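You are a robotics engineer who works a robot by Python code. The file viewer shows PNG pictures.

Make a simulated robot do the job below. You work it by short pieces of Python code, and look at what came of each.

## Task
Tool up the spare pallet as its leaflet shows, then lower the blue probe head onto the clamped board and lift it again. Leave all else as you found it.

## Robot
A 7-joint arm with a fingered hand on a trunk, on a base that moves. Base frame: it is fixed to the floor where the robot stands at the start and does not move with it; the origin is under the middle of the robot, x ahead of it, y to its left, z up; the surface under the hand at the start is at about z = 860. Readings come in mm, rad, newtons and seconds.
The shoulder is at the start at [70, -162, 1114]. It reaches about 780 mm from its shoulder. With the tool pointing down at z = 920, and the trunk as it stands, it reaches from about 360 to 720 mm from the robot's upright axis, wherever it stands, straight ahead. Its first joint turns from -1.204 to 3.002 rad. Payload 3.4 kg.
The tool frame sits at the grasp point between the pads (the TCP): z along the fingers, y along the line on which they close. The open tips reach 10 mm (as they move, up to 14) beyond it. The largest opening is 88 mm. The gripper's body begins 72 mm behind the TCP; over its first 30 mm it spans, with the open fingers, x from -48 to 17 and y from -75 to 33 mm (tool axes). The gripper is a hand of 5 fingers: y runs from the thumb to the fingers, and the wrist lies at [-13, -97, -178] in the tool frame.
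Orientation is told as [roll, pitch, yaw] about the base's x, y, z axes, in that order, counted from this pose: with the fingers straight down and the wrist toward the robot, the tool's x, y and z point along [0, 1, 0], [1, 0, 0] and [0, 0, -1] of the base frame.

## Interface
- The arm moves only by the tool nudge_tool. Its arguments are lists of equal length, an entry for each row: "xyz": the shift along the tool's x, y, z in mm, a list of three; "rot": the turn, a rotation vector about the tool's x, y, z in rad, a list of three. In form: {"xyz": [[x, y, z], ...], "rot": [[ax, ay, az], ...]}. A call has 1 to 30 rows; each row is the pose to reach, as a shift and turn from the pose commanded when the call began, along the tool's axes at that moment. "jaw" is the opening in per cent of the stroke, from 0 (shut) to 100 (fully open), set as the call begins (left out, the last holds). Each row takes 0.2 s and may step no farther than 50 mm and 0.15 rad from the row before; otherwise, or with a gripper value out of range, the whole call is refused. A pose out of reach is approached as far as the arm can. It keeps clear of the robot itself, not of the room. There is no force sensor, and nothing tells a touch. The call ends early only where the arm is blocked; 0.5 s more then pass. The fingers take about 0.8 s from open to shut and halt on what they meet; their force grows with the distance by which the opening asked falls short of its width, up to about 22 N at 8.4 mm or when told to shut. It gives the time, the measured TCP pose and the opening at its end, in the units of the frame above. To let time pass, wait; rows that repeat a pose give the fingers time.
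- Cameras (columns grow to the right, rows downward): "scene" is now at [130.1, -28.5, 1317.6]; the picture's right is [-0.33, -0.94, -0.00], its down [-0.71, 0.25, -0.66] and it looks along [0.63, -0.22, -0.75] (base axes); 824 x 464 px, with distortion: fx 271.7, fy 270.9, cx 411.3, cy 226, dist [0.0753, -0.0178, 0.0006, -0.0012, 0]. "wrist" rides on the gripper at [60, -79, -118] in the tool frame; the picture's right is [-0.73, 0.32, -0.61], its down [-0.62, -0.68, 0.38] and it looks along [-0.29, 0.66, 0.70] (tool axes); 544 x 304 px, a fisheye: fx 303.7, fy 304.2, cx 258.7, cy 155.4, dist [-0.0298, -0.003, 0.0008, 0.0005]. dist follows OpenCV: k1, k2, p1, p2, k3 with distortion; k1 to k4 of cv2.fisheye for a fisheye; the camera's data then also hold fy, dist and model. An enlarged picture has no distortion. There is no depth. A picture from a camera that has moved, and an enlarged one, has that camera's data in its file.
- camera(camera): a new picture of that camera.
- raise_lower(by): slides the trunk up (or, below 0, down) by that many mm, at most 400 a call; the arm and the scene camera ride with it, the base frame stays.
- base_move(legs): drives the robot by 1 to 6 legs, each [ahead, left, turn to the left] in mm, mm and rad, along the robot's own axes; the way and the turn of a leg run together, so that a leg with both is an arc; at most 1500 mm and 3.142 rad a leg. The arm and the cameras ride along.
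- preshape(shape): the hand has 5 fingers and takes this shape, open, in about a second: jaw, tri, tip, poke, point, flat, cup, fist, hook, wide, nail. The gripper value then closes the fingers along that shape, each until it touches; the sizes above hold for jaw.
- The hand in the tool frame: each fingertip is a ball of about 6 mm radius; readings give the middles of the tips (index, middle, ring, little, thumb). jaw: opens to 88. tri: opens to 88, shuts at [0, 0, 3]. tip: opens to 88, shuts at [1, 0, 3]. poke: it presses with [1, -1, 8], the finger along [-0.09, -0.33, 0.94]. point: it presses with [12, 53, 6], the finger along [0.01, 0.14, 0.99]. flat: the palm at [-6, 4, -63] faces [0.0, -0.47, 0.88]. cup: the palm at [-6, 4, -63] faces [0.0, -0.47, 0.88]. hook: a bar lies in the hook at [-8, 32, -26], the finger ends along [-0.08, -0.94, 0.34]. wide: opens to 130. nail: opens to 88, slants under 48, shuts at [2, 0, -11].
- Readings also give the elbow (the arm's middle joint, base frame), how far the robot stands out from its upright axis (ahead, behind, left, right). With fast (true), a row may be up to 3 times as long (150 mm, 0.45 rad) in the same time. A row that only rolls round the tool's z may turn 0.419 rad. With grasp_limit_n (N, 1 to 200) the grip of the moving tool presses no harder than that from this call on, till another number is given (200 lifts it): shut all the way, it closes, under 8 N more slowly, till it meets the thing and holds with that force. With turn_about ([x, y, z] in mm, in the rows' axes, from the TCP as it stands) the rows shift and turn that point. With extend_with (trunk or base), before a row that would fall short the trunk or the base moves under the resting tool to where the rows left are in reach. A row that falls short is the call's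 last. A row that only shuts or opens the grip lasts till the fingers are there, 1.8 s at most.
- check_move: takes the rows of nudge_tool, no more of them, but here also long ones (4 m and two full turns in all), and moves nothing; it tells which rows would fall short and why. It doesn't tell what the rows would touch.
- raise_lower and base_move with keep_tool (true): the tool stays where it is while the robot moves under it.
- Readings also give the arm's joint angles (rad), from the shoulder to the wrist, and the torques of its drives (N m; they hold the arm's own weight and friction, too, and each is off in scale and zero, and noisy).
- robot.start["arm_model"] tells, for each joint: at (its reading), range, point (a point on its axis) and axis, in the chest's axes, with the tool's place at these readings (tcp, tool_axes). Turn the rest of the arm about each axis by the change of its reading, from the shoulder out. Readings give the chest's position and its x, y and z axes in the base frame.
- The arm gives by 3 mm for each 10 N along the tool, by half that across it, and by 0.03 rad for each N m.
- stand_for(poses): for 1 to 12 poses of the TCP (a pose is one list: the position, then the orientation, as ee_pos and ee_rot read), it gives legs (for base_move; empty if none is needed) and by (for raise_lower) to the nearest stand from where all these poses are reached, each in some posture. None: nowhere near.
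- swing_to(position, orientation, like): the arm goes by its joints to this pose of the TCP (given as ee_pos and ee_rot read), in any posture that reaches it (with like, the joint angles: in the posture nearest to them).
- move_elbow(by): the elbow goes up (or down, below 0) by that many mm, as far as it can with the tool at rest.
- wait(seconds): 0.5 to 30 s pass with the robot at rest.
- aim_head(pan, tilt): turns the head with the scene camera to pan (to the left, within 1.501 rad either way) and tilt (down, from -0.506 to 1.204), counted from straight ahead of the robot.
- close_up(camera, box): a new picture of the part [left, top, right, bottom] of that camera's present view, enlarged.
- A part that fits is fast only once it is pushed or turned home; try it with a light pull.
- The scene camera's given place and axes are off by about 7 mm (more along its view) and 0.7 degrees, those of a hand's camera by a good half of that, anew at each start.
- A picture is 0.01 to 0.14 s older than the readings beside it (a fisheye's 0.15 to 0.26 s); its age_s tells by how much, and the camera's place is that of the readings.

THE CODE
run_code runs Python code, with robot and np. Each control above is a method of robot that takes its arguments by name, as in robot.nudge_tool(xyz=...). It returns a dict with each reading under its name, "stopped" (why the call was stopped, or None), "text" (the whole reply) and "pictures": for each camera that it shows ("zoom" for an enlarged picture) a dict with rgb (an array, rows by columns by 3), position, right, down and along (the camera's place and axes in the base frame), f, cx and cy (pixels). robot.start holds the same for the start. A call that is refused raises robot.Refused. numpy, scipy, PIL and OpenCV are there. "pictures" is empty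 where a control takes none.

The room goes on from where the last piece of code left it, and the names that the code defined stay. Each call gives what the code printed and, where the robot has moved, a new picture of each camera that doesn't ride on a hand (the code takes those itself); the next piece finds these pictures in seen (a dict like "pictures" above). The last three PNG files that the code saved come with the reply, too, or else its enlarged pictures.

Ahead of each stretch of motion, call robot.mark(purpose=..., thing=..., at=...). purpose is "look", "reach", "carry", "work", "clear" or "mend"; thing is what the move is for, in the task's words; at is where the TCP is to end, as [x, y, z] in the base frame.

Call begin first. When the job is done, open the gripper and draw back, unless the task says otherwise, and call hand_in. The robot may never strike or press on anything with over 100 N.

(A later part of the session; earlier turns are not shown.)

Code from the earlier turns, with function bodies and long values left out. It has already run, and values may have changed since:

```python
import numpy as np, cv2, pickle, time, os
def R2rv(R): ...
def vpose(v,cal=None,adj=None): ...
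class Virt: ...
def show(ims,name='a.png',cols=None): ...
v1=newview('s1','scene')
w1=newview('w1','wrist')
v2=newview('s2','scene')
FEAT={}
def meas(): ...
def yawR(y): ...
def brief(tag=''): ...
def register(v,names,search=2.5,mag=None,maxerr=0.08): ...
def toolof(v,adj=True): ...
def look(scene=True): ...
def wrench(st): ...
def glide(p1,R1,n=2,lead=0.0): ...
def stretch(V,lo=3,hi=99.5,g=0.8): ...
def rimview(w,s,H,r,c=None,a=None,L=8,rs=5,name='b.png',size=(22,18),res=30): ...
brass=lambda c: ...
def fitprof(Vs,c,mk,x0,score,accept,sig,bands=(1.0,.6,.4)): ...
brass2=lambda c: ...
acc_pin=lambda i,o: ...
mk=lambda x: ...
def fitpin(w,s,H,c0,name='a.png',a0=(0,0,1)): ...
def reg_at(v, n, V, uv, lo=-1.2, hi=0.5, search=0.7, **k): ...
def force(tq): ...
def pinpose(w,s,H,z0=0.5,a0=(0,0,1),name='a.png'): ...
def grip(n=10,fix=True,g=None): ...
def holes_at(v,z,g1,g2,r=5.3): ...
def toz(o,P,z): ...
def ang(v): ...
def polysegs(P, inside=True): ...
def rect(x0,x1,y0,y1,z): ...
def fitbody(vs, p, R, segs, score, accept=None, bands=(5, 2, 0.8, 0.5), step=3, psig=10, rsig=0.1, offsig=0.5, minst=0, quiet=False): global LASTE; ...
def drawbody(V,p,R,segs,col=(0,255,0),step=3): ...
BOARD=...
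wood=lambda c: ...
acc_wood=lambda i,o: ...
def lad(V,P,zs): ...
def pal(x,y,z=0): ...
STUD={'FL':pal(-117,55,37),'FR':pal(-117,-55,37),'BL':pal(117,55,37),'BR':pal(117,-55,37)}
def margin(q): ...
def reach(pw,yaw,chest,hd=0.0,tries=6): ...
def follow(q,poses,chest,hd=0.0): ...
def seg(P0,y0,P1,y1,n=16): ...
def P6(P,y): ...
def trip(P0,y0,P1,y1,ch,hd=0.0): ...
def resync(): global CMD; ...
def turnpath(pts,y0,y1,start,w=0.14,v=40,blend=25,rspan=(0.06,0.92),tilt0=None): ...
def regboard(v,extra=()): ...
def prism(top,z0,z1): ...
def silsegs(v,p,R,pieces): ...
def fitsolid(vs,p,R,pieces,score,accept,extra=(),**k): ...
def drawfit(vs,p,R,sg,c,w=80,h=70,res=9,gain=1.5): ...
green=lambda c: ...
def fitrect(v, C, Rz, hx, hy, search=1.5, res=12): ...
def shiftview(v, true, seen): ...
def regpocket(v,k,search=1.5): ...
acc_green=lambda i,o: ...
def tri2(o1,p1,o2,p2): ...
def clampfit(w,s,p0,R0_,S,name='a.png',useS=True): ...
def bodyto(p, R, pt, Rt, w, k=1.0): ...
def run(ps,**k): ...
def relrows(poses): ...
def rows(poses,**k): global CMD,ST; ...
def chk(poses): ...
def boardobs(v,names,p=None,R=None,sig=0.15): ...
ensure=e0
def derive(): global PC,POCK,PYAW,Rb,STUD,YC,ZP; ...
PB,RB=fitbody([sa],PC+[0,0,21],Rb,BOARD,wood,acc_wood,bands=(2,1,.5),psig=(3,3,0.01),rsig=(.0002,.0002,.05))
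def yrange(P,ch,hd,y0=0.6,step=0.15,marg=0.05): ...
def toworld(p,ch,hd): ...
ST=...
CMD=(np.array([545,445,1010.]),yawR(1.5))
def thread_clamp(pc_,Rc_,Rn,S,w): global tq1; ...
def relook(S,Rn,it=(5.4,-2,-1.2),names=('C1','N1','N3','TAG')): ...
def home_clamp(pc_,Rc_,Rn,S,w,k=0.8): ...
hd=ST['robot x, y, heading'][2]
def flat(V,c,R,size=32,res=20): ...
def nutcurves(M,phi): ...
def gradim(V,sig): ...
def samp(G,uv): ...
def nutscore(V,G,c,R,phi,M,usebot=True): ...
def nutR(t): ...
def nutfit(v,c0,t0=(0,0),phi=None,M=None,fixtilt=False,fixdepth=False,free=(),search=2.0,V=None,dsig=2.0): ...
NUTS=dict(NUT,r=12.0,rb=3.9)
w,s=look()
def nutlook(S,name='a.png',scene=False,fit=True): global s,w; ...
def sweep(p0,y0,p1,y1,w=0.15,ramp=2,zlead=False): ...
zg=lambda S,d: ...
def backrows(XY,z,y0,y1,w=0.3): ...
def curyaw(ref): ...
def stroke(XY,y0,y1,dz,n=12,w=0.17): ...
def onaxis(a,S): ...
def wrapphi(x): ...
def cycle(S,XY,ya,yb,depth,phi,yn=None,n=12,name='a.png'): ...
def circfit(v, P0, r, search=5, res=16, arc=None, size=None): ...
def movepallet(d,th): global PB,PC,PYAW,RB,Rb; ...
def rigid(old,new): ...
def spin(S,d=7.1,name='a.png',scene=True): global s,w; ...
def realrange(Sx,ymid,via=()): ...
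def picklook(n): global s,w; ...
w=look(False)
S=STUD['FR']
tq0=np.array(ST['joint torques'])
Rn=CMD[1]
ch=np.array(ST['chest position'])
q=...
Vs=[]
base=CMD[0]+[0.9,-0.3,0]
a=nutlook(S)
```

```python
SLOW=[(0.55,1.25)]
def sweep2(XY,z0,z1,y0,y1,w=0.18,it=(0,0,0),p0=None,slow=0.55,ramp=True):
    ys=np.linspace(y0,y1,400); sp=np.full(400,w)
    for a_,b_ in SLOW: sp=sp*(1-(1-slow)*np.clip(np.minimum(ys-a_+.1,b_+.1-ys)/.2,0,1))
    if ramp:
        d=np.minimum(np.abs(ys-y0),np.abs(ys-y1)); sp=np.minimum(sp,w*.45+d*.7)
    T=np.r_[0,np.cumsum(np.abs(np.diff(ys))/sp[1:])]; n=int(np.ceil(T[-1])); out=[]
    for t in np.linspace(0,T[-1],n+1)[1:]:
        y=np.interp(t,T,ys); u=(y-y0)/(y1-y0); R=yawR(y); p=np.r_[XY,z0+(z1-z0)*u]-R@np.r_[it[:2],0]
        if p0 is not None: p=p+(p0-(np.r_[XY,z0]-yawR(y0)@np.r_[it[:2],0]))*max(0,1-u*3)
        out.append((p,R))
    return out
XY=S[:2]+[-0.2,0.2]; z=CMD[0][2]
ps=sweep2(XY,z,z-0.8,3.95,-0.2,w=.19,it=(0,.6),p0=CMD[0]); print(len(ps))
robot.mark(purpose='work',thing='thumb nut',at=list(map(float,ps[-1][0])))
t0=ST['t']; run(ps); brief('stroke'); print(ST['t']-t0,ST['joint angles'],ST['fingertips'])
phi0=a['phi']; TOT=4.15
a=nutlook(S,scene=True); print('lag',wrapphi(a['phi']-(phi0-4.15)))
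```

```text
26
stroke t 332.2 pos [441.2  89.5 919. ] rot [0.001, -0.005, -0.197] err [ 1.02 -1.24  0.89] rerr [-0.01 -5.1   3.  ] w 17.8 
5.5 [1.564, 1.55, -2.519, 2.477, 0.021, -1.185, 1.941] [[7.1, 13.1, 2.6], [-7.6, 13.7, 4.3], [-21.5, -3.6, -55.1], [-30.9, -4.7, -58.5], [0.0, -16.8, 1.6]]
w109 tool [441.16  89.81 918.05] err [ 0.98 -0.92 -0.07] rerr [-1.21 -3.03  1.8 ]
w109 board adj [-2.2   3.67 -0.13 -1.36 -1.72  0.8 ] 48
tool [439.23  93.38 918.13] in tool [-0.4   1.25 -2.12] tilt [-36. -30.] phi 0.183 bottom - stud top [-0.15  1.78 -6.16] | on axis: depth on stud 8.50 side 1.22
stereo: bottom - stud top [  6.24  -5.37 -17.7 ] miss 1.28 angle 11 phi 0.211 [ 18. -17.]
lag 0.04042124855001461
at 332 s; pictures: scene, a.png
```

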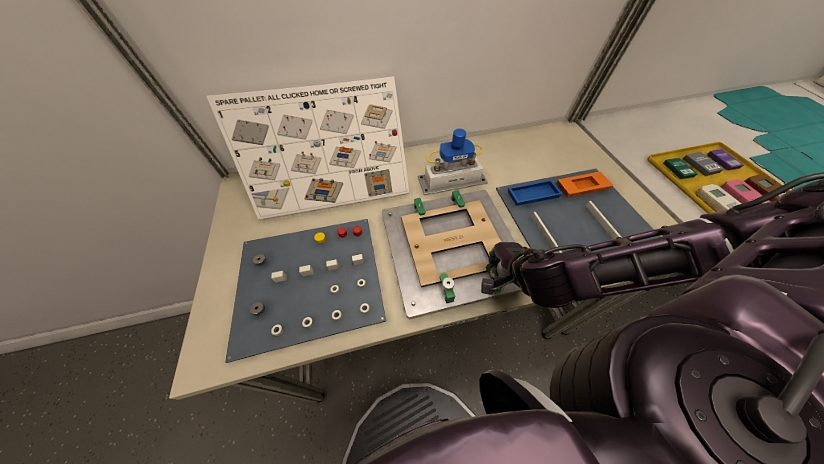

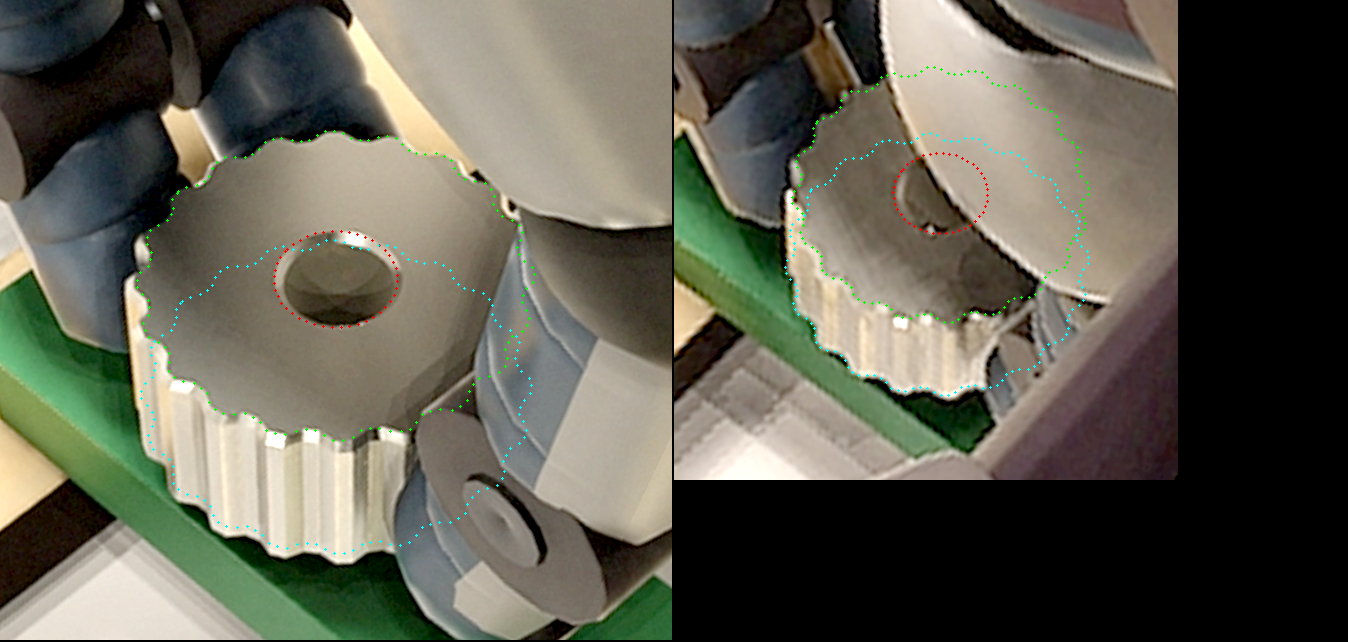

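```python
DONE={'FL':7.1}
def trackpallet(s,names=('BL','BR','FL'),apply=True,sr=3.5,regn=('N3','N4'),name='c.png'):
    if regn: register(s,list(regn))
    old={};new={};Vs=[]
    for n in names:
        if n=='TAG': P_=FEAT['TAG']['P']; c,q,V=circfit(s,P_,13.25,sr,res=12)
        elif n in DONE:
            P_=STUD[n]+[0,0,15-DONE[n]]; b=nutfit(s,P_,M=NUTS,fixdepth=True,fixtilt=True,search=sr); d=b['c']-b['o']; c=b['o']+d*((P_[2]-b['o'][2])/d[2]); V=b['V']; q=b['sc']; print('   phi',n,round(b['phi'],3))
        else: P_=STUD[n]; c,q,V=circfit(s,P_,2.0,sr,res=24,size=16)
        old[n]=P_; new[n]=c; Vs.append(V); print('  ',n,(c-P_)[:2],round(q,2))
    x=rigid(old,new); show(Vs,name)
    if apply: movepallet(x[:2],x[2])
    return x
x=trackpallet(s,apply=False)
```

```text
s109 adj [ 0.09  0.03  0.07  0.22 -0.47 -0.12] res {'N3': 0.03, 'N4': 0.04}
   BL [ 0.13 -0.12] 0.85
   BR [ 0.18 -0.12] 0.83
   phi FL 0.118
   FL [ 0.17 -0.12] 664.81
shift [ 0.16 -0.12] turn 0.0001 res [ 0.03  0.   -0.02  0.   -0.01 -0.01]
at 332 s; pictures: c.png
```

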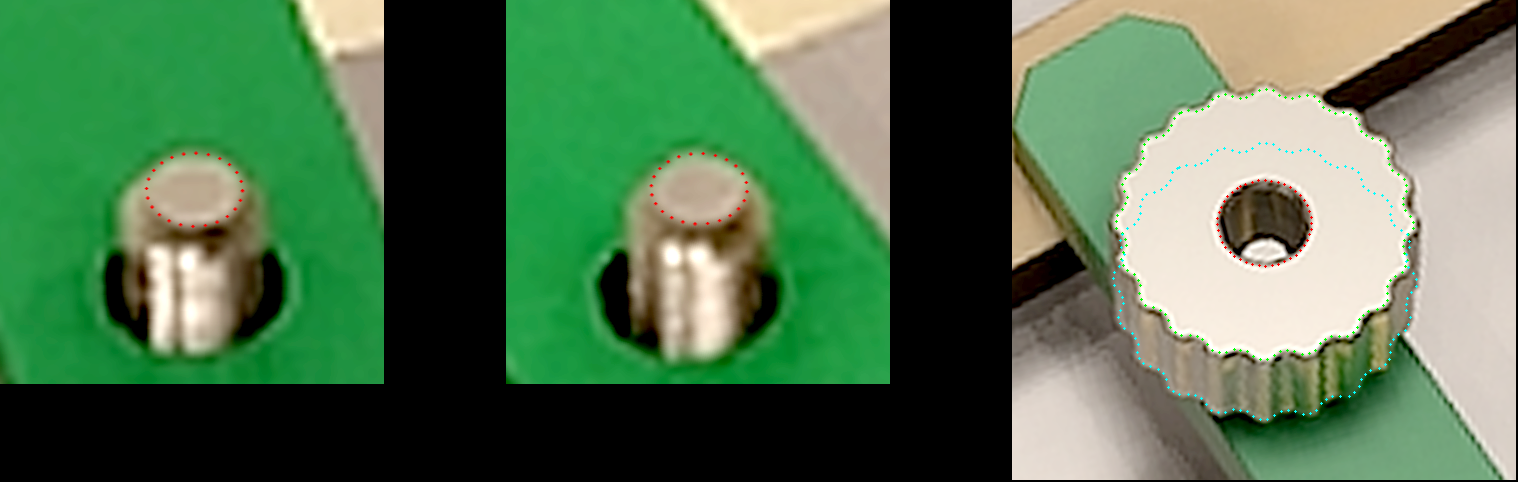

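```python
b=nutfit(s,S+[0,0,11.5],M=NUTS,fixdepth=True,fixtilt=True); print('scene depth',onaxis(b,S))
INT=np.array([0,0,-1.2])
def back2(XY,z,y0,y1,w=0.32):
    p=np.r_[XY,z]; run([(CMD[0]+(p-CMD[0])*.6,CMD[1]),(p,CMD[1])]+sweep2(XY,z,z,y0,y1,w=w,slow=.5),jaw=47)
def drive(XY,y0,y1,n=12,close=True,extra=0.0):
    if close: rows([CMD],jaw=0,grasp_limit_n=n)
    z=CMD[0][2]; run(sweep2(XY,z,z-(y0-y1)/2/np.pi-extra,y0,y1,w=.19,p0=CMD[0])); brief('stroke'); f=np.array(ST['fingertips']); print('   tips',f[0,:2],f[1,:2],f[4,:2])
dep=2.8+TOT/2/np.pi
back2(XY,zg(S,dep),-0.2,4.0); brief('back'); a=nutlook(S); YA,YB=4.0,-0.25
for i in range(2):
    d0,phi0=a['depth'],a['phi']
    drive(XY,YA,YB,extra=0.8 if i==0 else 0); TOT+=YA-YB; dep=2.8+TOT/2/np.pi
    back2(XY,zg(S,dep),YB,YA); a=nutlook(S)
    print('>> total %.2f advance %.2f lag %.3f'%(TOT,a['depth']-d0,wrapphi(a['phi']-(phi0-(YA-YB)))))
```

```text
scene depth (np.float64(3.4680946144037534), np.float64(0.19444793015957698))
back t 336.5 pos [439.7  88.3 921.9] rot [-0.006, 0.0, -2.279] err [-1.07 -2.32  0.13] rerr [3.91 4.55 4.19] w 41.6 
w110 tool [440.8   90.39 922.17] err [ 0.03 -0.22  0.4 ] rerr [2.61 4.77 5.13]
w110 board adj [ 1.23 -0.26 -1.47  0.36 -0.6  -2.26] 54
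tool [442.06  90.39 920.63] in tool [-0.49  1.04 -2.15] tilt [-29.   7.] phi 0.206 bottom - stud top [-0.05 -0.93 -3.63] | on axis: depth on stud 3.54 side 0.49
stroke t 343.5 pos [441.1  90.5 919.8] rot [0.005, -0.004, -0.251] err [ 0.33 -0.12 -0.49] rerr [ 3.85 -5.11 -0.99] w 19.3 
   tips [ 6.3 13.4] [-7.  13.7] [  0.6 -16.9]
w111 tool [442.49  91.06 919.84] err [ 1.72  0.44 -1.25] rerr [0.95 2.1  8.6 ]
w111 board adj [-0.12 -1.8  -0.48 -0.   -0.47 -1.03] 33
tool [442.41  89.36 919.32] in tool [-1.08  1.23 -2.56] tilt [ 3. 25.] phi 0.114 bottom - stud top [-0.56 -1.24 -4.54] | on axis: depth on stud 3.96 side 1.20
>> total 8.40 advance 0.42 lag 0.074
stroke t 356.2 pos [441.   89.6 919.6] rot [0.005, -0.008, -0.246] err [ 0.23 -1.02 -0.82] rerr [ 2.88 -8.98  4.02] w 17.9 
   tips [ 7.6 14.2] [-6.6 14.6] [  1.6 -15.1]
w112 tool [440.91  91.33 919.16] err [ 0.14  0.71 -1.25] rerr [0.19 1.12 3.84]
w112 board adj [ 1.17 -1.32  0.41  0.2   1.53  0.83] 56
tool [441.92  89.95 919.72] in tool [-1.18  0.3  -1.96] tilt [18. 22.] phi 0.220 bottom - stud top [-0.47  0.35 -4.74] | on axis: depth on stud 4.62 side 0.11
>> total 12.65 advance 0.66 lag -0.042
at 362 s; pictures: scene, a.png
```

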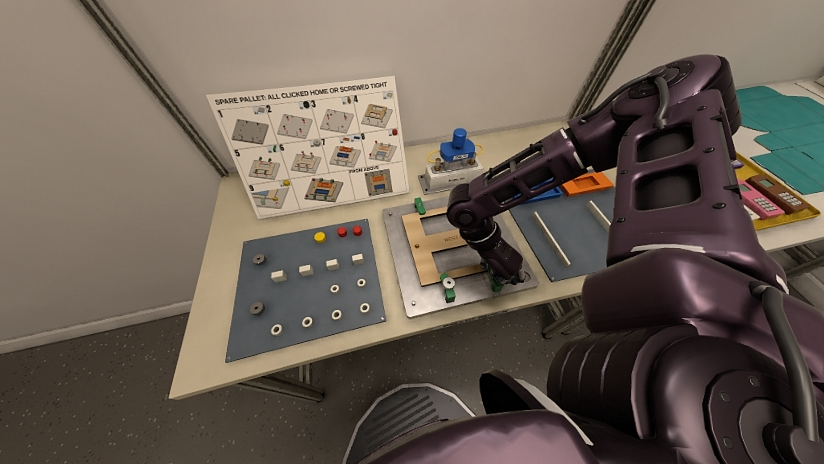

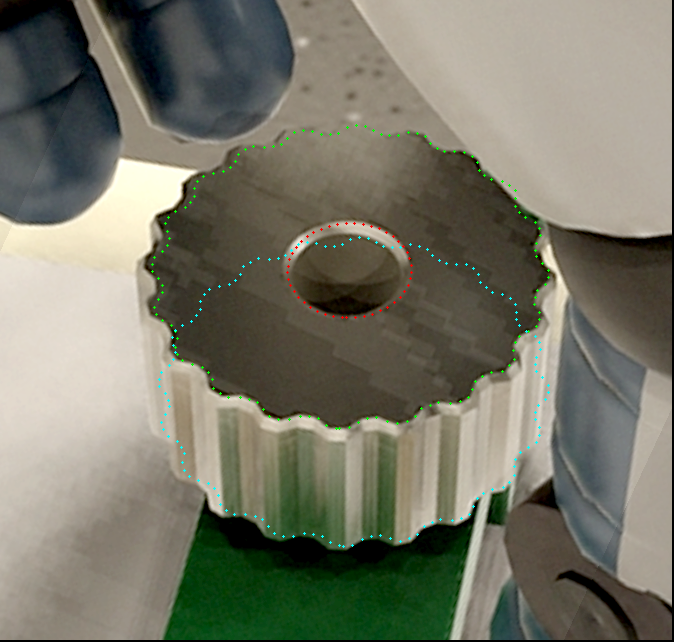

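```python
XYb=XY+[-0.8,0.2]
for i in range(2):
    d0,phi0=a['depth'],a['phi']
    drive(XY,YA,YB); TOT+=YA-YB; dep=2.8+TOT/2/np.pi
    w,s=look(); register(s,['N3','N4']); b=nutfit(s,S+[0,0,15-dep],M=NUTS,fixdepth=True,fixtilt=True); print('scene depth',onaxis(b,S),'expected',dep)
    back2(XYb,zg(S,dep),YB,YA); a=nutlook(S)
    print('>> total %.2f advance %.2f lag %.3f'%(TOT,a['depth']-d0,wrapphi(a['phi']-(phi0-(YA-YB)))))
```

```text
stroke t 369.0 pos [440.8  90.6 917.8] rot [0.005, -0.004, -0.25] err [ 0.03 -0.02 -1.94] rerr [ 3.85 -5.11  0.01] w 17.8 
   tips [ 8.1 13.6] [-6.5 14.9] [  0.7 -17.1]
w113 tool [440.05  91.48 919.82] err [-0.73  0.87  0.08] rerr [ 3.31 -5.08  3.63]
s113 adj [ 0.06  0.03  0.05  0.2  -0.33 -0.04] res {'N3': 0.01, 'N4': 0.04}
scene depth (np.float64(5.137561921479573), np.float64(0.3695445062981842)) expected 5.489718538253031
w114 tool [440.71  91.29 918.16] err [ 0.74  0.48 -1.57] rerr [-1.48  3.88  5.26]
w114 board adj [ 0.58 -0.17  0.53  0.07  0.69  0.06] 54
tool [441.21  91.13 918.76] in tool [ 0.57  0.96 -1.6 ] tilt [-36.   9.] phi 0.107 bottom - stud top [-0.08 -0.93 -6.05] | on axis: depth on stud 6.01 side 0.38
>> total 16.90 advance 1.39 lag 0.053
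stroke t 381.8 pos [440.9  89.9 917.8] rot [0.003, -0.007, -0.248] err [ 0.13 -0.72 -1.26] rerr [ 1.18 -7.52  2.01] w 16.7 
   tips [ 6.7 13.2] [-7.2 14.9] [  0.4 -17. ]
w115 tool [441.14  89.59 919.16] err [ 0.36 -1.03  0.09] rerr [ 1.66 -6.89  2.01]
s115 adj [ 0.1   0.01  0.07  0.18 -0.53 -0.19] res {'N3': 0.02, 'N4': 0.06}
scene depth (np.float64(6.24505767853077), np.float64(0.19426546337904965)) expected 6.166127046393586
w116 tool [440.9   90.87 917.54] err [ 0.93  0.05 -1.52] rerr [6.19 3.14 0.51]
w116 board adj [ 0.9  -0.15  0.86  0.1   0.83  0.37] 52
tool [441.71  90.69 918.48] in tool [-0.01  0.82 -1.78] tilt [ 6. 13.] phi 0.254 bottom - stud top [ 0.01 -0.27 -6.17] | on axis: depth on stud 6.29 side 0.39
>> total 21.15 advance 0.28 lag -0.001
at 387 s; pictures: scene, a.png
```

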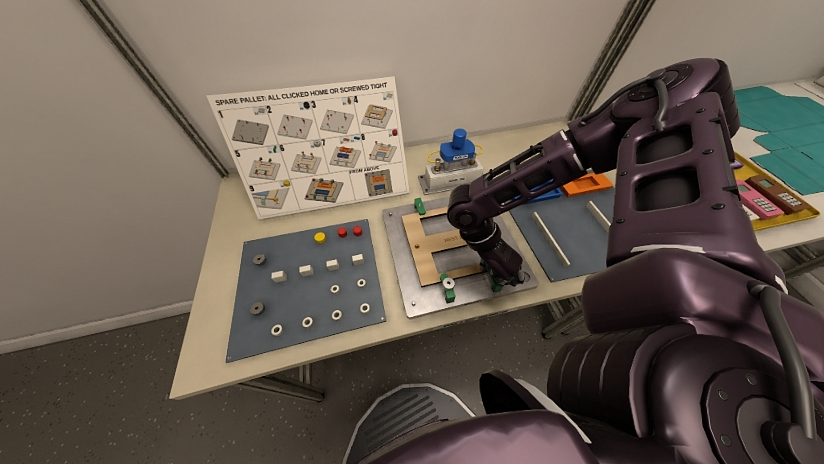

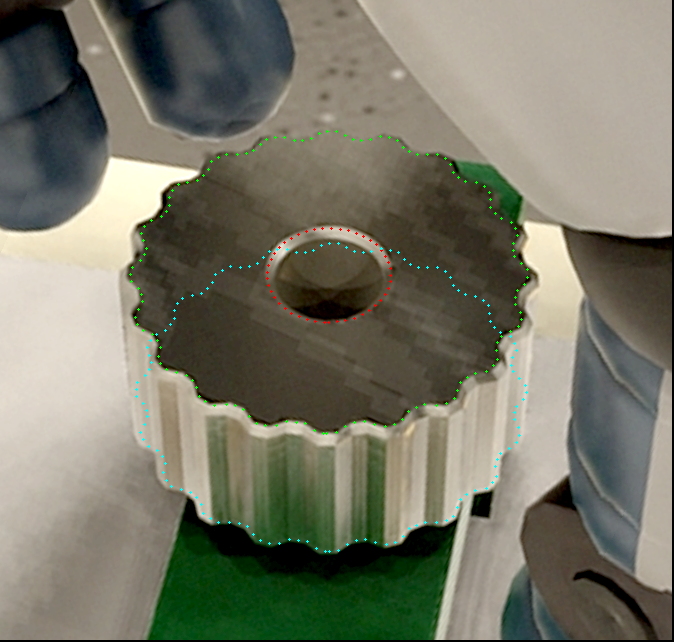

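```python
def wphi(name='a.png'):
    global w
    w=look(False); pt,Rt=toolof(w); a=nutfit(w,pt+Rt@[0,0.5,-1.8],fixdepth=True,fixtilt=True,search=2.0); show([a['V']],name); return a['phi'],Rt.T@(a['c']-pt),a['sc']
def turnby(XY,y,d,n=4,**k):
    z=CMD[0][2]; p0=CMD[0].copy(); p1=np.r_[XY,z-d/2/np.pi]
    u=[.2,.5,.8,1] if n==4 else np.linspace(0,1,n+1)[1:]
    rows([(p0+(p1-p0)*x,yawR(y-d*x)) for x in u],**k); return y-d
def snug(XY,y,ymin,ph):
    global TOT
    while y-0.471>=ymin-1e-6:
        y=turnby(XY,y,0.471); TOT+=0.471; ph2,it,sc=wphi(); lag=wrapphi(ph2-(ph-0.471)); f=np.array(ST['fingertips'])
        print('   yaw %.2f total %.2f phi %.3f lag %.3f'%(y,TOT,ph2,lag),'in tool',it,'sc %d'%sc,'tips',f[0,:2],f[1,:2],f[4,:2]); ph=ph2
        if abs(lag)>0.06 or f[4,0]<-1.8 or np.hypot(*it[:2])>2.8: return y,ph,True
    return y,ph,False
drive(XY,YA,1.4); TOT+=2.6
ph,it,sc=wphi(); print(ph,it,sc,'lag',wrapphi(ph-(a['phi']-2.6)))
y,ph,hit=snug(XY,1.4,-0.3,ph); print(y,hit)
```

```text
stroke t 392.2 pos [442.1  90.  916.7] rot [0.004, -0.004, 1.398] err [ 1.33 -0.62 -1.95] rerr [ 4.62  3.26 -1.99] w 16.7 
   tips [ 7.9 14.2] [-7.9 13.9] [  0.9 -16.8]
w117 tool [442.38  90.99 919.01] err [1.61 0.38 0.36] rerr [ 1.89  2.39 -2.08]
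0.22559660604518436 [ 0.29  0.21 -1.46] 379.97354925792735 lag 0.05807039860165286
w118 tool [440.85  91.09 917.4 ] err [ 0.07  0.47 -1.17] rerr [5.29 3.16 4.67]
   yaw 0.93 total 24.22 phi 0.116 lag 0.047 in tool [-0.18  0.22 -1.69] sc 380 tips [ 7.9 14.2] [-8.3 13.8] [  0.5 -16.4]
w119 tool [440.99  90.24 918.31] err [ 0.22 -0.37 -0.18] rerr [5.66 0.39 0.89]
   yaw 0.46 total 24.69 phi 0.277 lag 0.004 in tool [-0.05  0.25 -1.65] sc 399 tips [ 7.9 14.2] [-8.3 13.8] [ -0.9 -16.8]
w120 tool [442.07  90.05 916.49] err [ 1.3  -0.56 -1.94] rerr [ 2.76 -3.82  0.45]
   yaw -0.01 total 25.16 phi 0.101 lag -0.019 in tool [-0.02  0.22 -1.61] sc 409 tips [ 7.9 14.2] [-7.7 13.9] [ -0.1 -16.9]
-0.013000000000000012 False
at 396 s; pictures: scene, a.png
```

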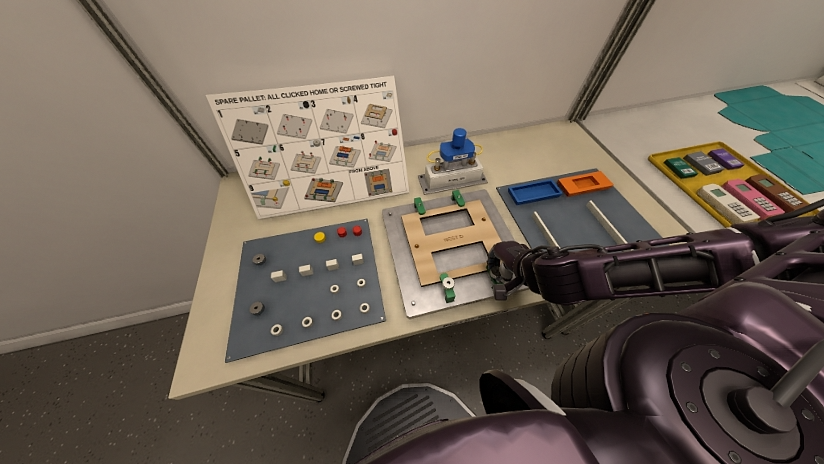

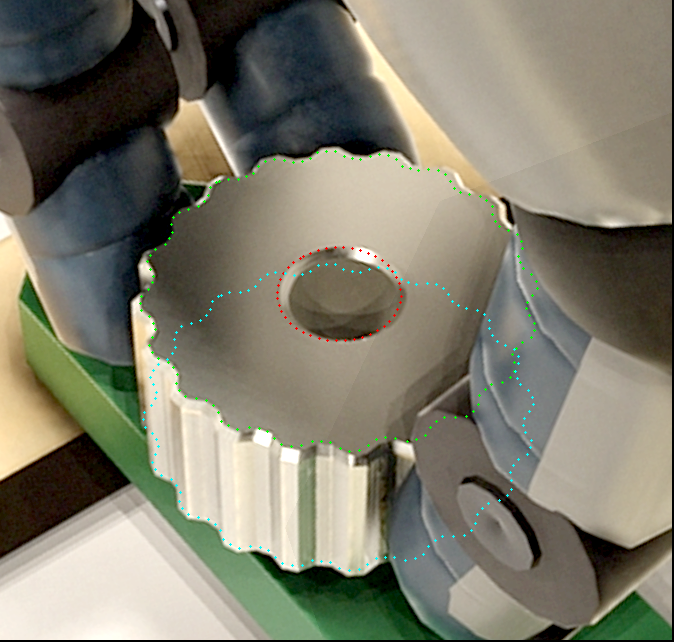

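```python
back2(XY+[-0.5,0.1],zg(S,6.8),y,3.0); rows([CMD],jaw=0,grasp_limit_n=12)
ph,it,sc=wphi(); print(ph,it,sc)
y,ph,hit=snug(XY+[-0.3,0],3.0,-0.3,ph); print(y,hit)
```

```text
w121 tool [439.77  89.79 917.47] err [-0.51 -0.93 -0.96] rerr [ 2.56 -0.95  3.37]
0.10477131479440473 [-0.92  0.11 -1.96] 444.4740486692595
w122 tool [440.68  90.54 917.19] err [ 0.21 -0.08 -1.17] rerr [ 4.3   4.11 -3.76]
   yaw 2.53 total 25.63 phi 0.232 lag -0.030 in tool [-0.86  0.26 -2.04] sc 417 tips [ 6.9 14.4] [-8.7 13.7] [  0.  -17.4]
w123 tool [441.35  90.52 918.23] err [ 0.87 -0.09 -0.05] rerr [1.72 0.02 5.31]
   yaw 2.06 total 26.11 phi 0.169 lag 0.093 in tool [-0.71  0.18 -1.91] sc 427 tips [ 8.4 14.4] [-5.9 14.9] [ -0.4 -16.8]
2.058 True
at 405 s; pictures: scene, a.png
```

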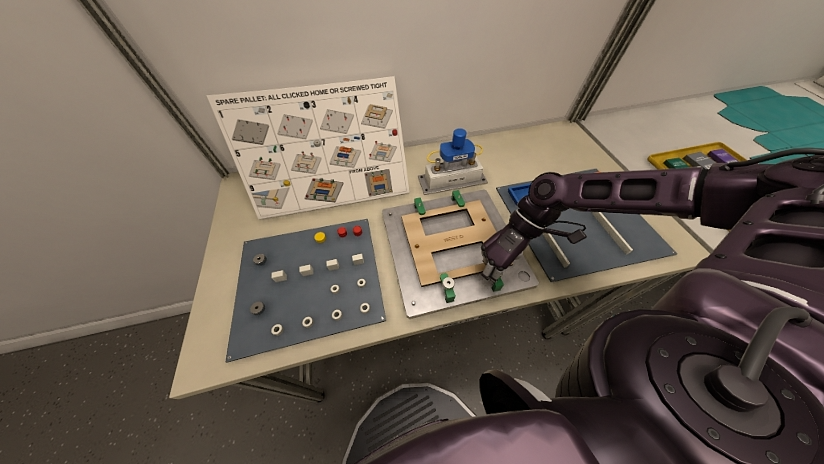

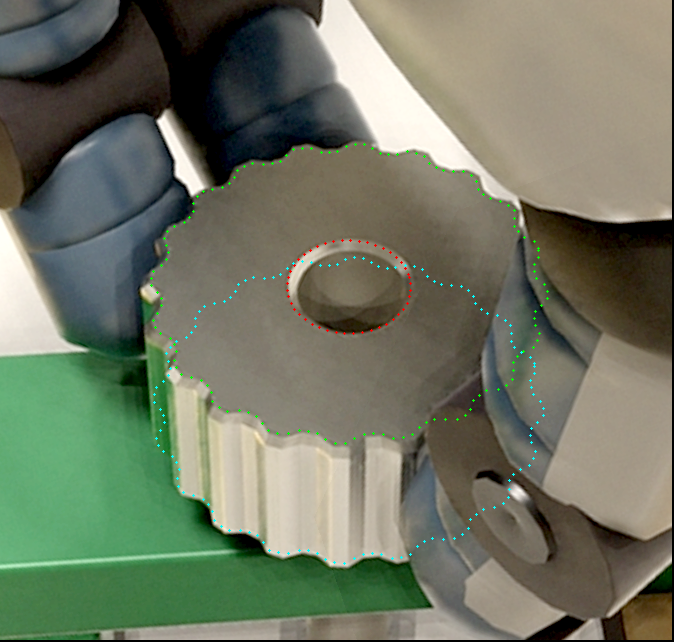

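```python
def tighten(XY,y,ph,n=2):
    for i in range(n):
        z=CMD[0][2]; p=CMD[0].copy()
        rows([(p,yawR(y-x)) for x in (0.03,.1,.17,.22)],jaw=0,grasp_limit_n=22); y-=.22
        ph2,it,sc=wphi(); f=np.array(ST['fingertips']); mv=(ph-ph2+.04)%(np.pi/10)-.04
        print('   yaw %.2f nut turned %.3f of 0.22'%(y,mv),'in tool',it,'sc %d'%sc,'tips',f[0,:2],f[1,:2],f[4,:2]); ph=ph2
        if np.hypot(*it[:2])>2.5: break
    return y,ph
y,ph=tighten(XY,y,ph,2)
```

```text
w124 tool [441.19  90.13 917.05] err [ 0.72 -0.48 -1.23] rerr [ 1.36  3.59 -2.02]
   yaw 1.84 nut turned 0.136 of 0.22 in tool [-0.51  0.32 -1.91] sc 394 tips [ 8.4 14.4] [-5.9 14.9] [ -0.6 -15.8]
w125 tool [440.78  89.83 917.27] err [ 0.31 -0.78 -1.01] rerr [-0.    3.4   0.13]
   yaw 1.62 nut turned 0.267 of 0.22 in tool [ 0.01  0.86 -2.05] sc 407 tips [ 8.4 14.4] [-9.8 13.5] [  0.1 -16.2]
at 407 s; pictures: scene, a.png
```

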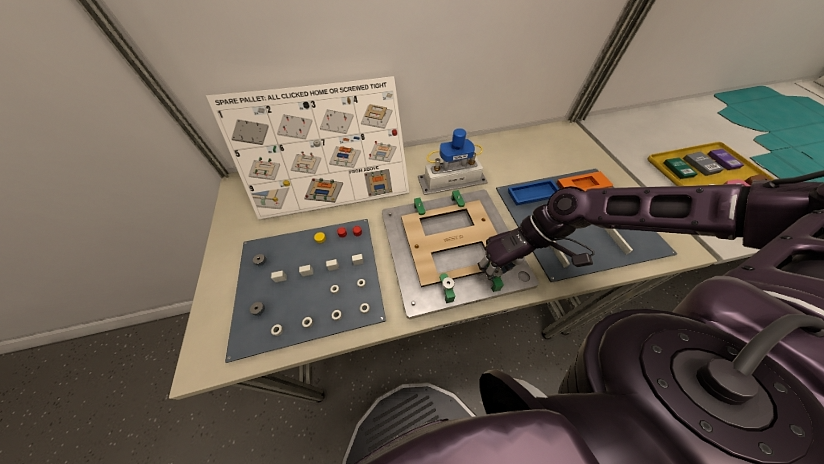

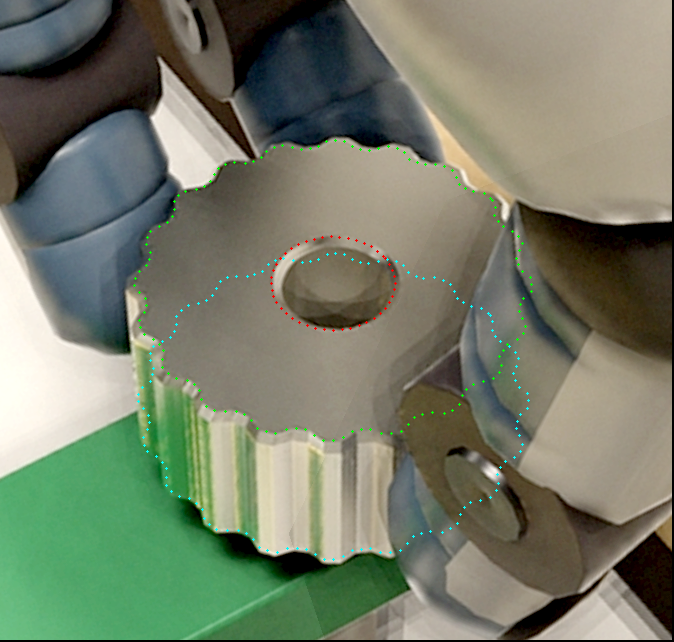

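```python
TOT+=0.44
def snug(XY,y,ymin,ph,n=None):
    global TOT
    while y-0.471>=ymin-1e-6:
        k=dict(jaw=0,grasp_limit_n=n) if n else {}
        y=turnby(XY,y,0.471,**k); n=None; TOT+=0.471; ph2,it,sc=wphi(); lag=wrapphi(ph2-(ph-0.471)); f=np.array(ST['fingertips'])
        print('   yaw %.2f total %.2f phi %.3f lag %.3f'%(y,TOT,ph2,lag),'in tool',it,'sc %d'%sc,'tips',f[0,:2],f[1,:2],f[4,:2]); ph=ph2
        if abs(lag)>0.10 or f[4,0]<-1.8 or np.hypot(*it[:2])>2.5: return y,ph,True
    return y,ph,False
y,ph,hit=snug(XY,y,-0.3,ph,n=16); print(y,hit)
```

```text
w126 tool [441.04  90.85 916.9 ] err [ 0.27  0.23 -1.3 ] rerr [5.39 2.43 5.92]
   yaw 1.15 total 27.02 phi 0.212 lag -0.026 in tool [-1.02  0.11 -2.  ] sc 409 tips [ 8.4 13.2] [-8.1 14.4] [ -3.4 -15.9]
1.1469999999999998 True
at 409 s; pictures: scene, a.png
```

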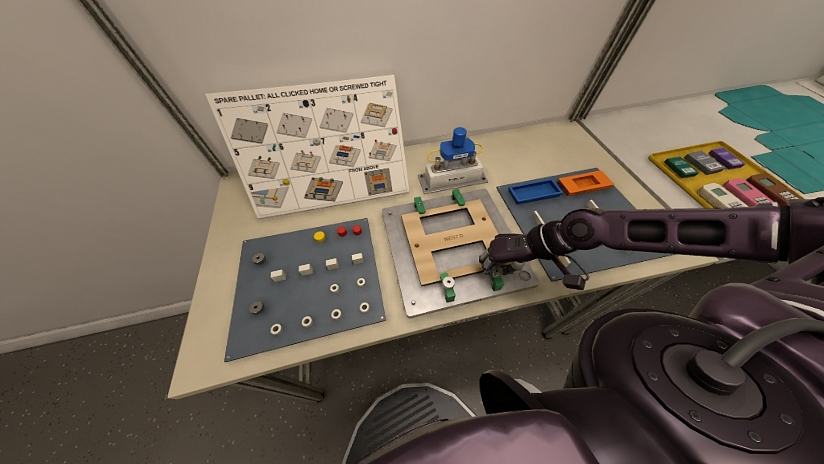

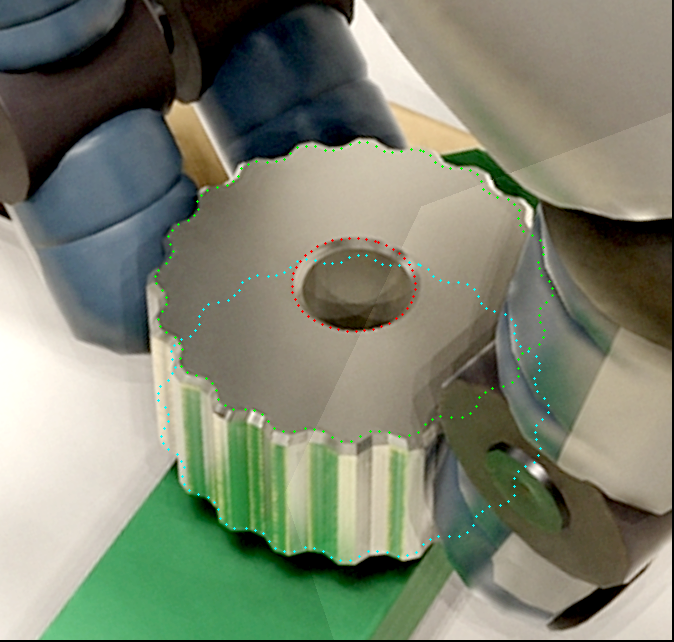

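```python
y,ph=tighten(XY,y,ph,1)
w,s=look(); x=trackpallet(s,apply=False)
b=nutfit(s,S+[0,0,8],M=NUTS,fixdepth=True,fixtilt=True); print('scene depth',onaxis(b,S),b['phi']); show([b['V']],'b.png')
```

```text
w127 tool [441.51  90.05 916.22] err [ 0.74 -0.57 -1.99] rerr [ 5.   -0.24  4.5 ]
   yaw 0.93 nut turned 0.181 of 0.22 in tool [-0.55  0.48 -2.05] sc 402 tips [ 8.4 13.2] [-8.8 13.3] [ -2.2 -16. ]
w128 tool [441.51  90.05 916.22] err [ 0.74 -0.57 -1.99] rerr [ 5.   -0.24  4.5 ]
s128 adj [ 0.08  0.04  0.07  0.26 -0.46 -0.02] res {'N3': 0.03, 'N4': 0.07}
   BL [ 0.07 -0.09] 0.93
   BR [ 0.16 -0.02] 0.86
   phi FL 0.125
   FL [ 0.21 -0.09] 650.86
shift [ 0.15 -0.07] turn 0.0002 res [ 0.07  0.04 -0.   -0.03 -0.06 -0.01]
scene depth (np.float64(7.044483500533488), np.float64(0.24880474706997635)) 0.05385757125353419
at 410 s; pictures: scene, a.png, c.png, b.png
```

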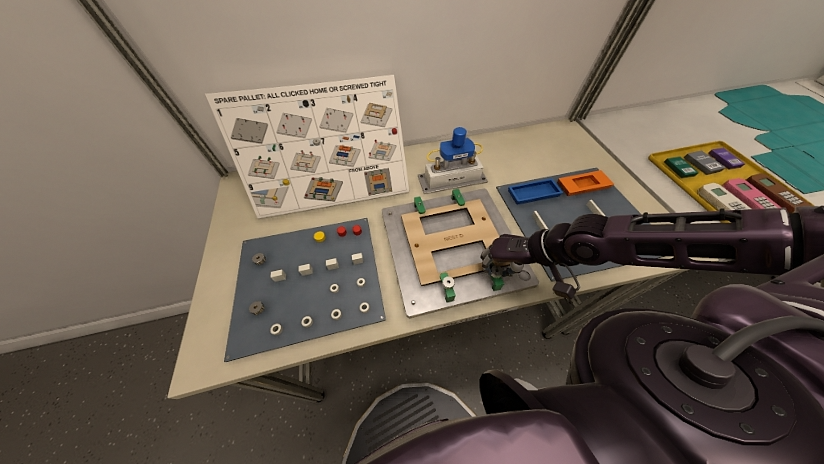

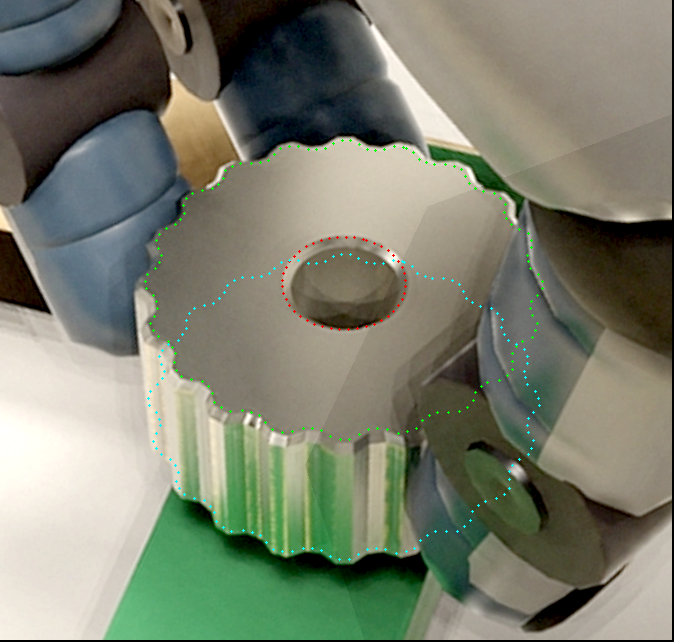

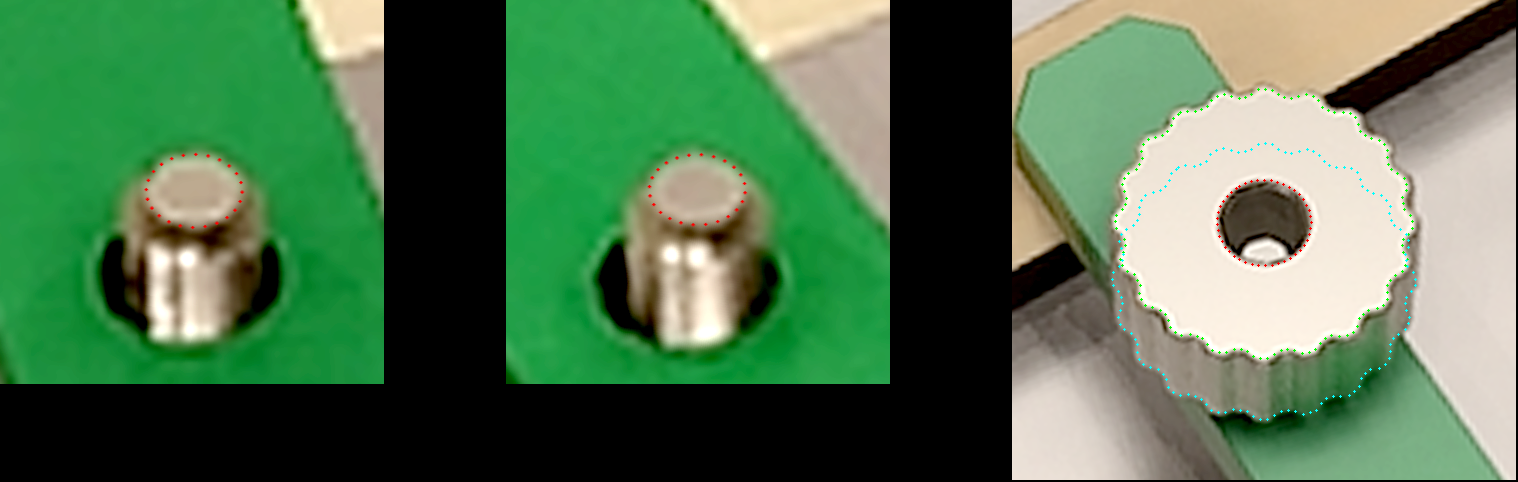

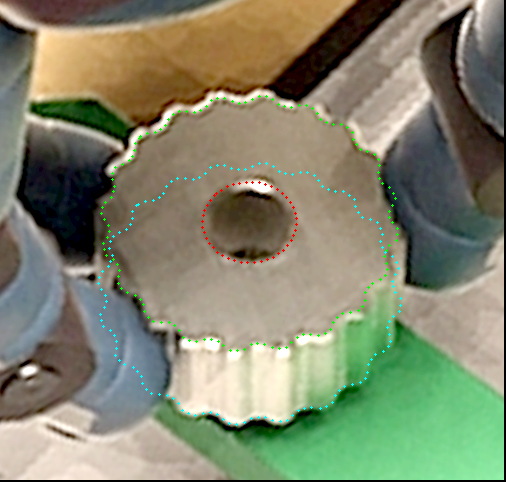

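```python
def tighten(XY,y,ph,n=2,d=0.22,ymin=-9):
    global TOT
    for i in range(n):
        if y-d<ymin: break
        p=CMD[0].copy()
        rows([(p,yawR(y-x*d)) for x in (0.15,.45,.78,1)],jaw=0,grasp_limit_n=22); y-=d; TOT+=d
        ph2,it,sc=wphi(); f=np.array(ST['fingertips']); mv=(ph-ph2+.045)%(np.pi/10)-.045
        print('   yaw %.2f total %.2f phi %.3f nut turned %.3f of %.2f'%(y,TOT,ph2,mv,d),'in tool',it,'sc %d'%sc,'tips',f[0,:2],f[1,:2],f[4,:2],'yaw lag %.3f'%(R2rv(meas()[1]@CMD[1].T)[2])); ph=ph2
        if np.hypot(*it[:2])>2.5 or mv<0.035: break
    return y,ph
TOT+=0.22
y,ph=tighten(XY,y,ph,4,d=0.2,ymin=-0.3)
```

```text
w129 tool [443.2   88.99 916.49] err [ 2.43 -1.63 -1.71] rerr [ 1.8  -3.21  6.48]
   yaw 0.73 total 27.44 phi 0.226 nut turned 0.118 of 0.20 in tool [ 0.18  0.32 -1.59] sc 369 tips [ 4.8 14.7] [-8.7 11.8] [ -1.  -15.7] yaw lag 0.008
w130 tool [443.12  89.81 917.43] err [ 2.35 -0.8  -0.77] rerr [ 0.77 -7.91  6.91]
   yaw 0.53 total 27.64 phi 0.222 nut turned 0.004 of 0.20 in tool [ 0.61  0.38 -1.43] sc 360 tips [ 5.3 14.2] [-5.4 12.5] [ -2.2 -16.2] yaw lag 0.006
at 412 s; pictures: scene, a.png
```

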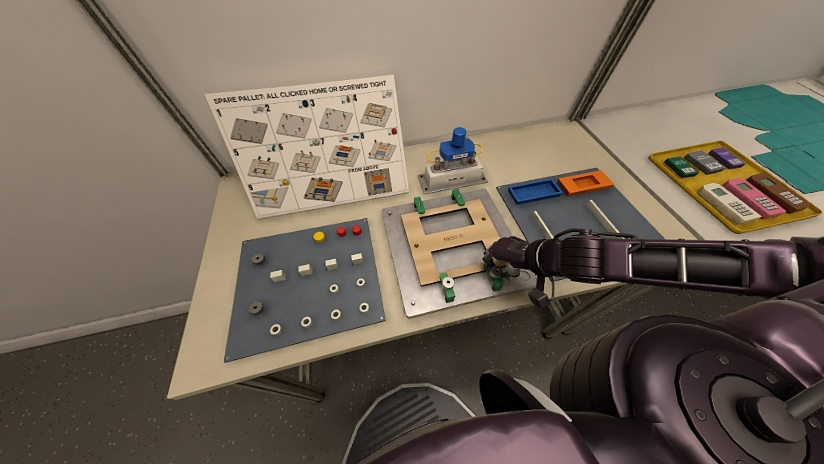

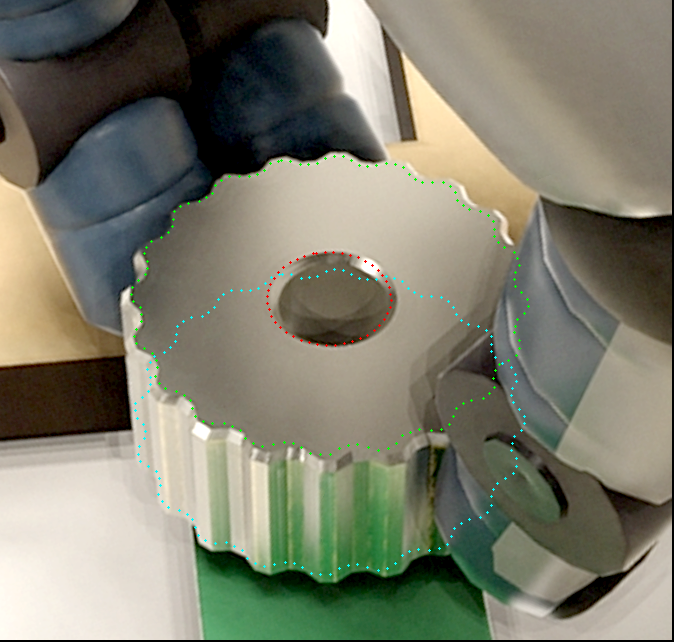

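```python
y,ph=tighten(XY,y,ph,1,d=0.2,ymin=-0.3)
w,s=look(); x=trackpallet(s,apply=False)
ensure(s,[np.array([780,110,950.])],110)
V=Virt(s,np.array([780,110,940.]),230,220,4.5,1.3); show([V],'a.png')
V1=Virt(v2,np.array([780,110,940.]),230,220,3,1.3); V2=Virt(w1,np.array([780,110,940.]),230,220,3,1.3); show([V1,V2],'b.png')
print(vpose(v2)[0],vpose(w1)[0],vpose(v1)[0],vpose(s)[0])
```

```text
w131 tool [443.24  87.54 916.27] err [ 2.47 -3.07 -1.94] rerr [-0.68 -5.17  4.13]
   yaw 0.33 total 27.84 phi 0.139 nut turned 0.084 of 0.20 in tool [ 2.19  0.43 -0.72] sc 324 tips [ 5.3 14.2] [-3.8 11.6] [ -2.2 -16.2] yaw lag 0.003
w132 tool [443.24  87.54 916.27] err [ 2.47 -3.07 -1.94] rerr [-0.68 -5.17  4.13]
s132 adj [ 0.09  0.02  0.07  0.22 -0.49 -0.17] res {'N3': 0.04, 'N4': 0.08}
   BL [ 0.06 -0.11] 0.89
   BR [ 0.09 -0.1 ] 0.85
   phi FL 0.126
   FL [ 0.01 -0.13] 649.28
shift [ 0.05 -0.12] turn 0.0002 res [-0.02  0.01 -0.02  0.    0.04 -0.01]
[ 203.47  440.27 1318.57] [ 350.56  139.86 1179.78] [ 132.05   53.53 1328.3 ] [ 216.1   317.33 1462.37]
at 414 s; pictures: scene, c.png, a.png, b.png
```

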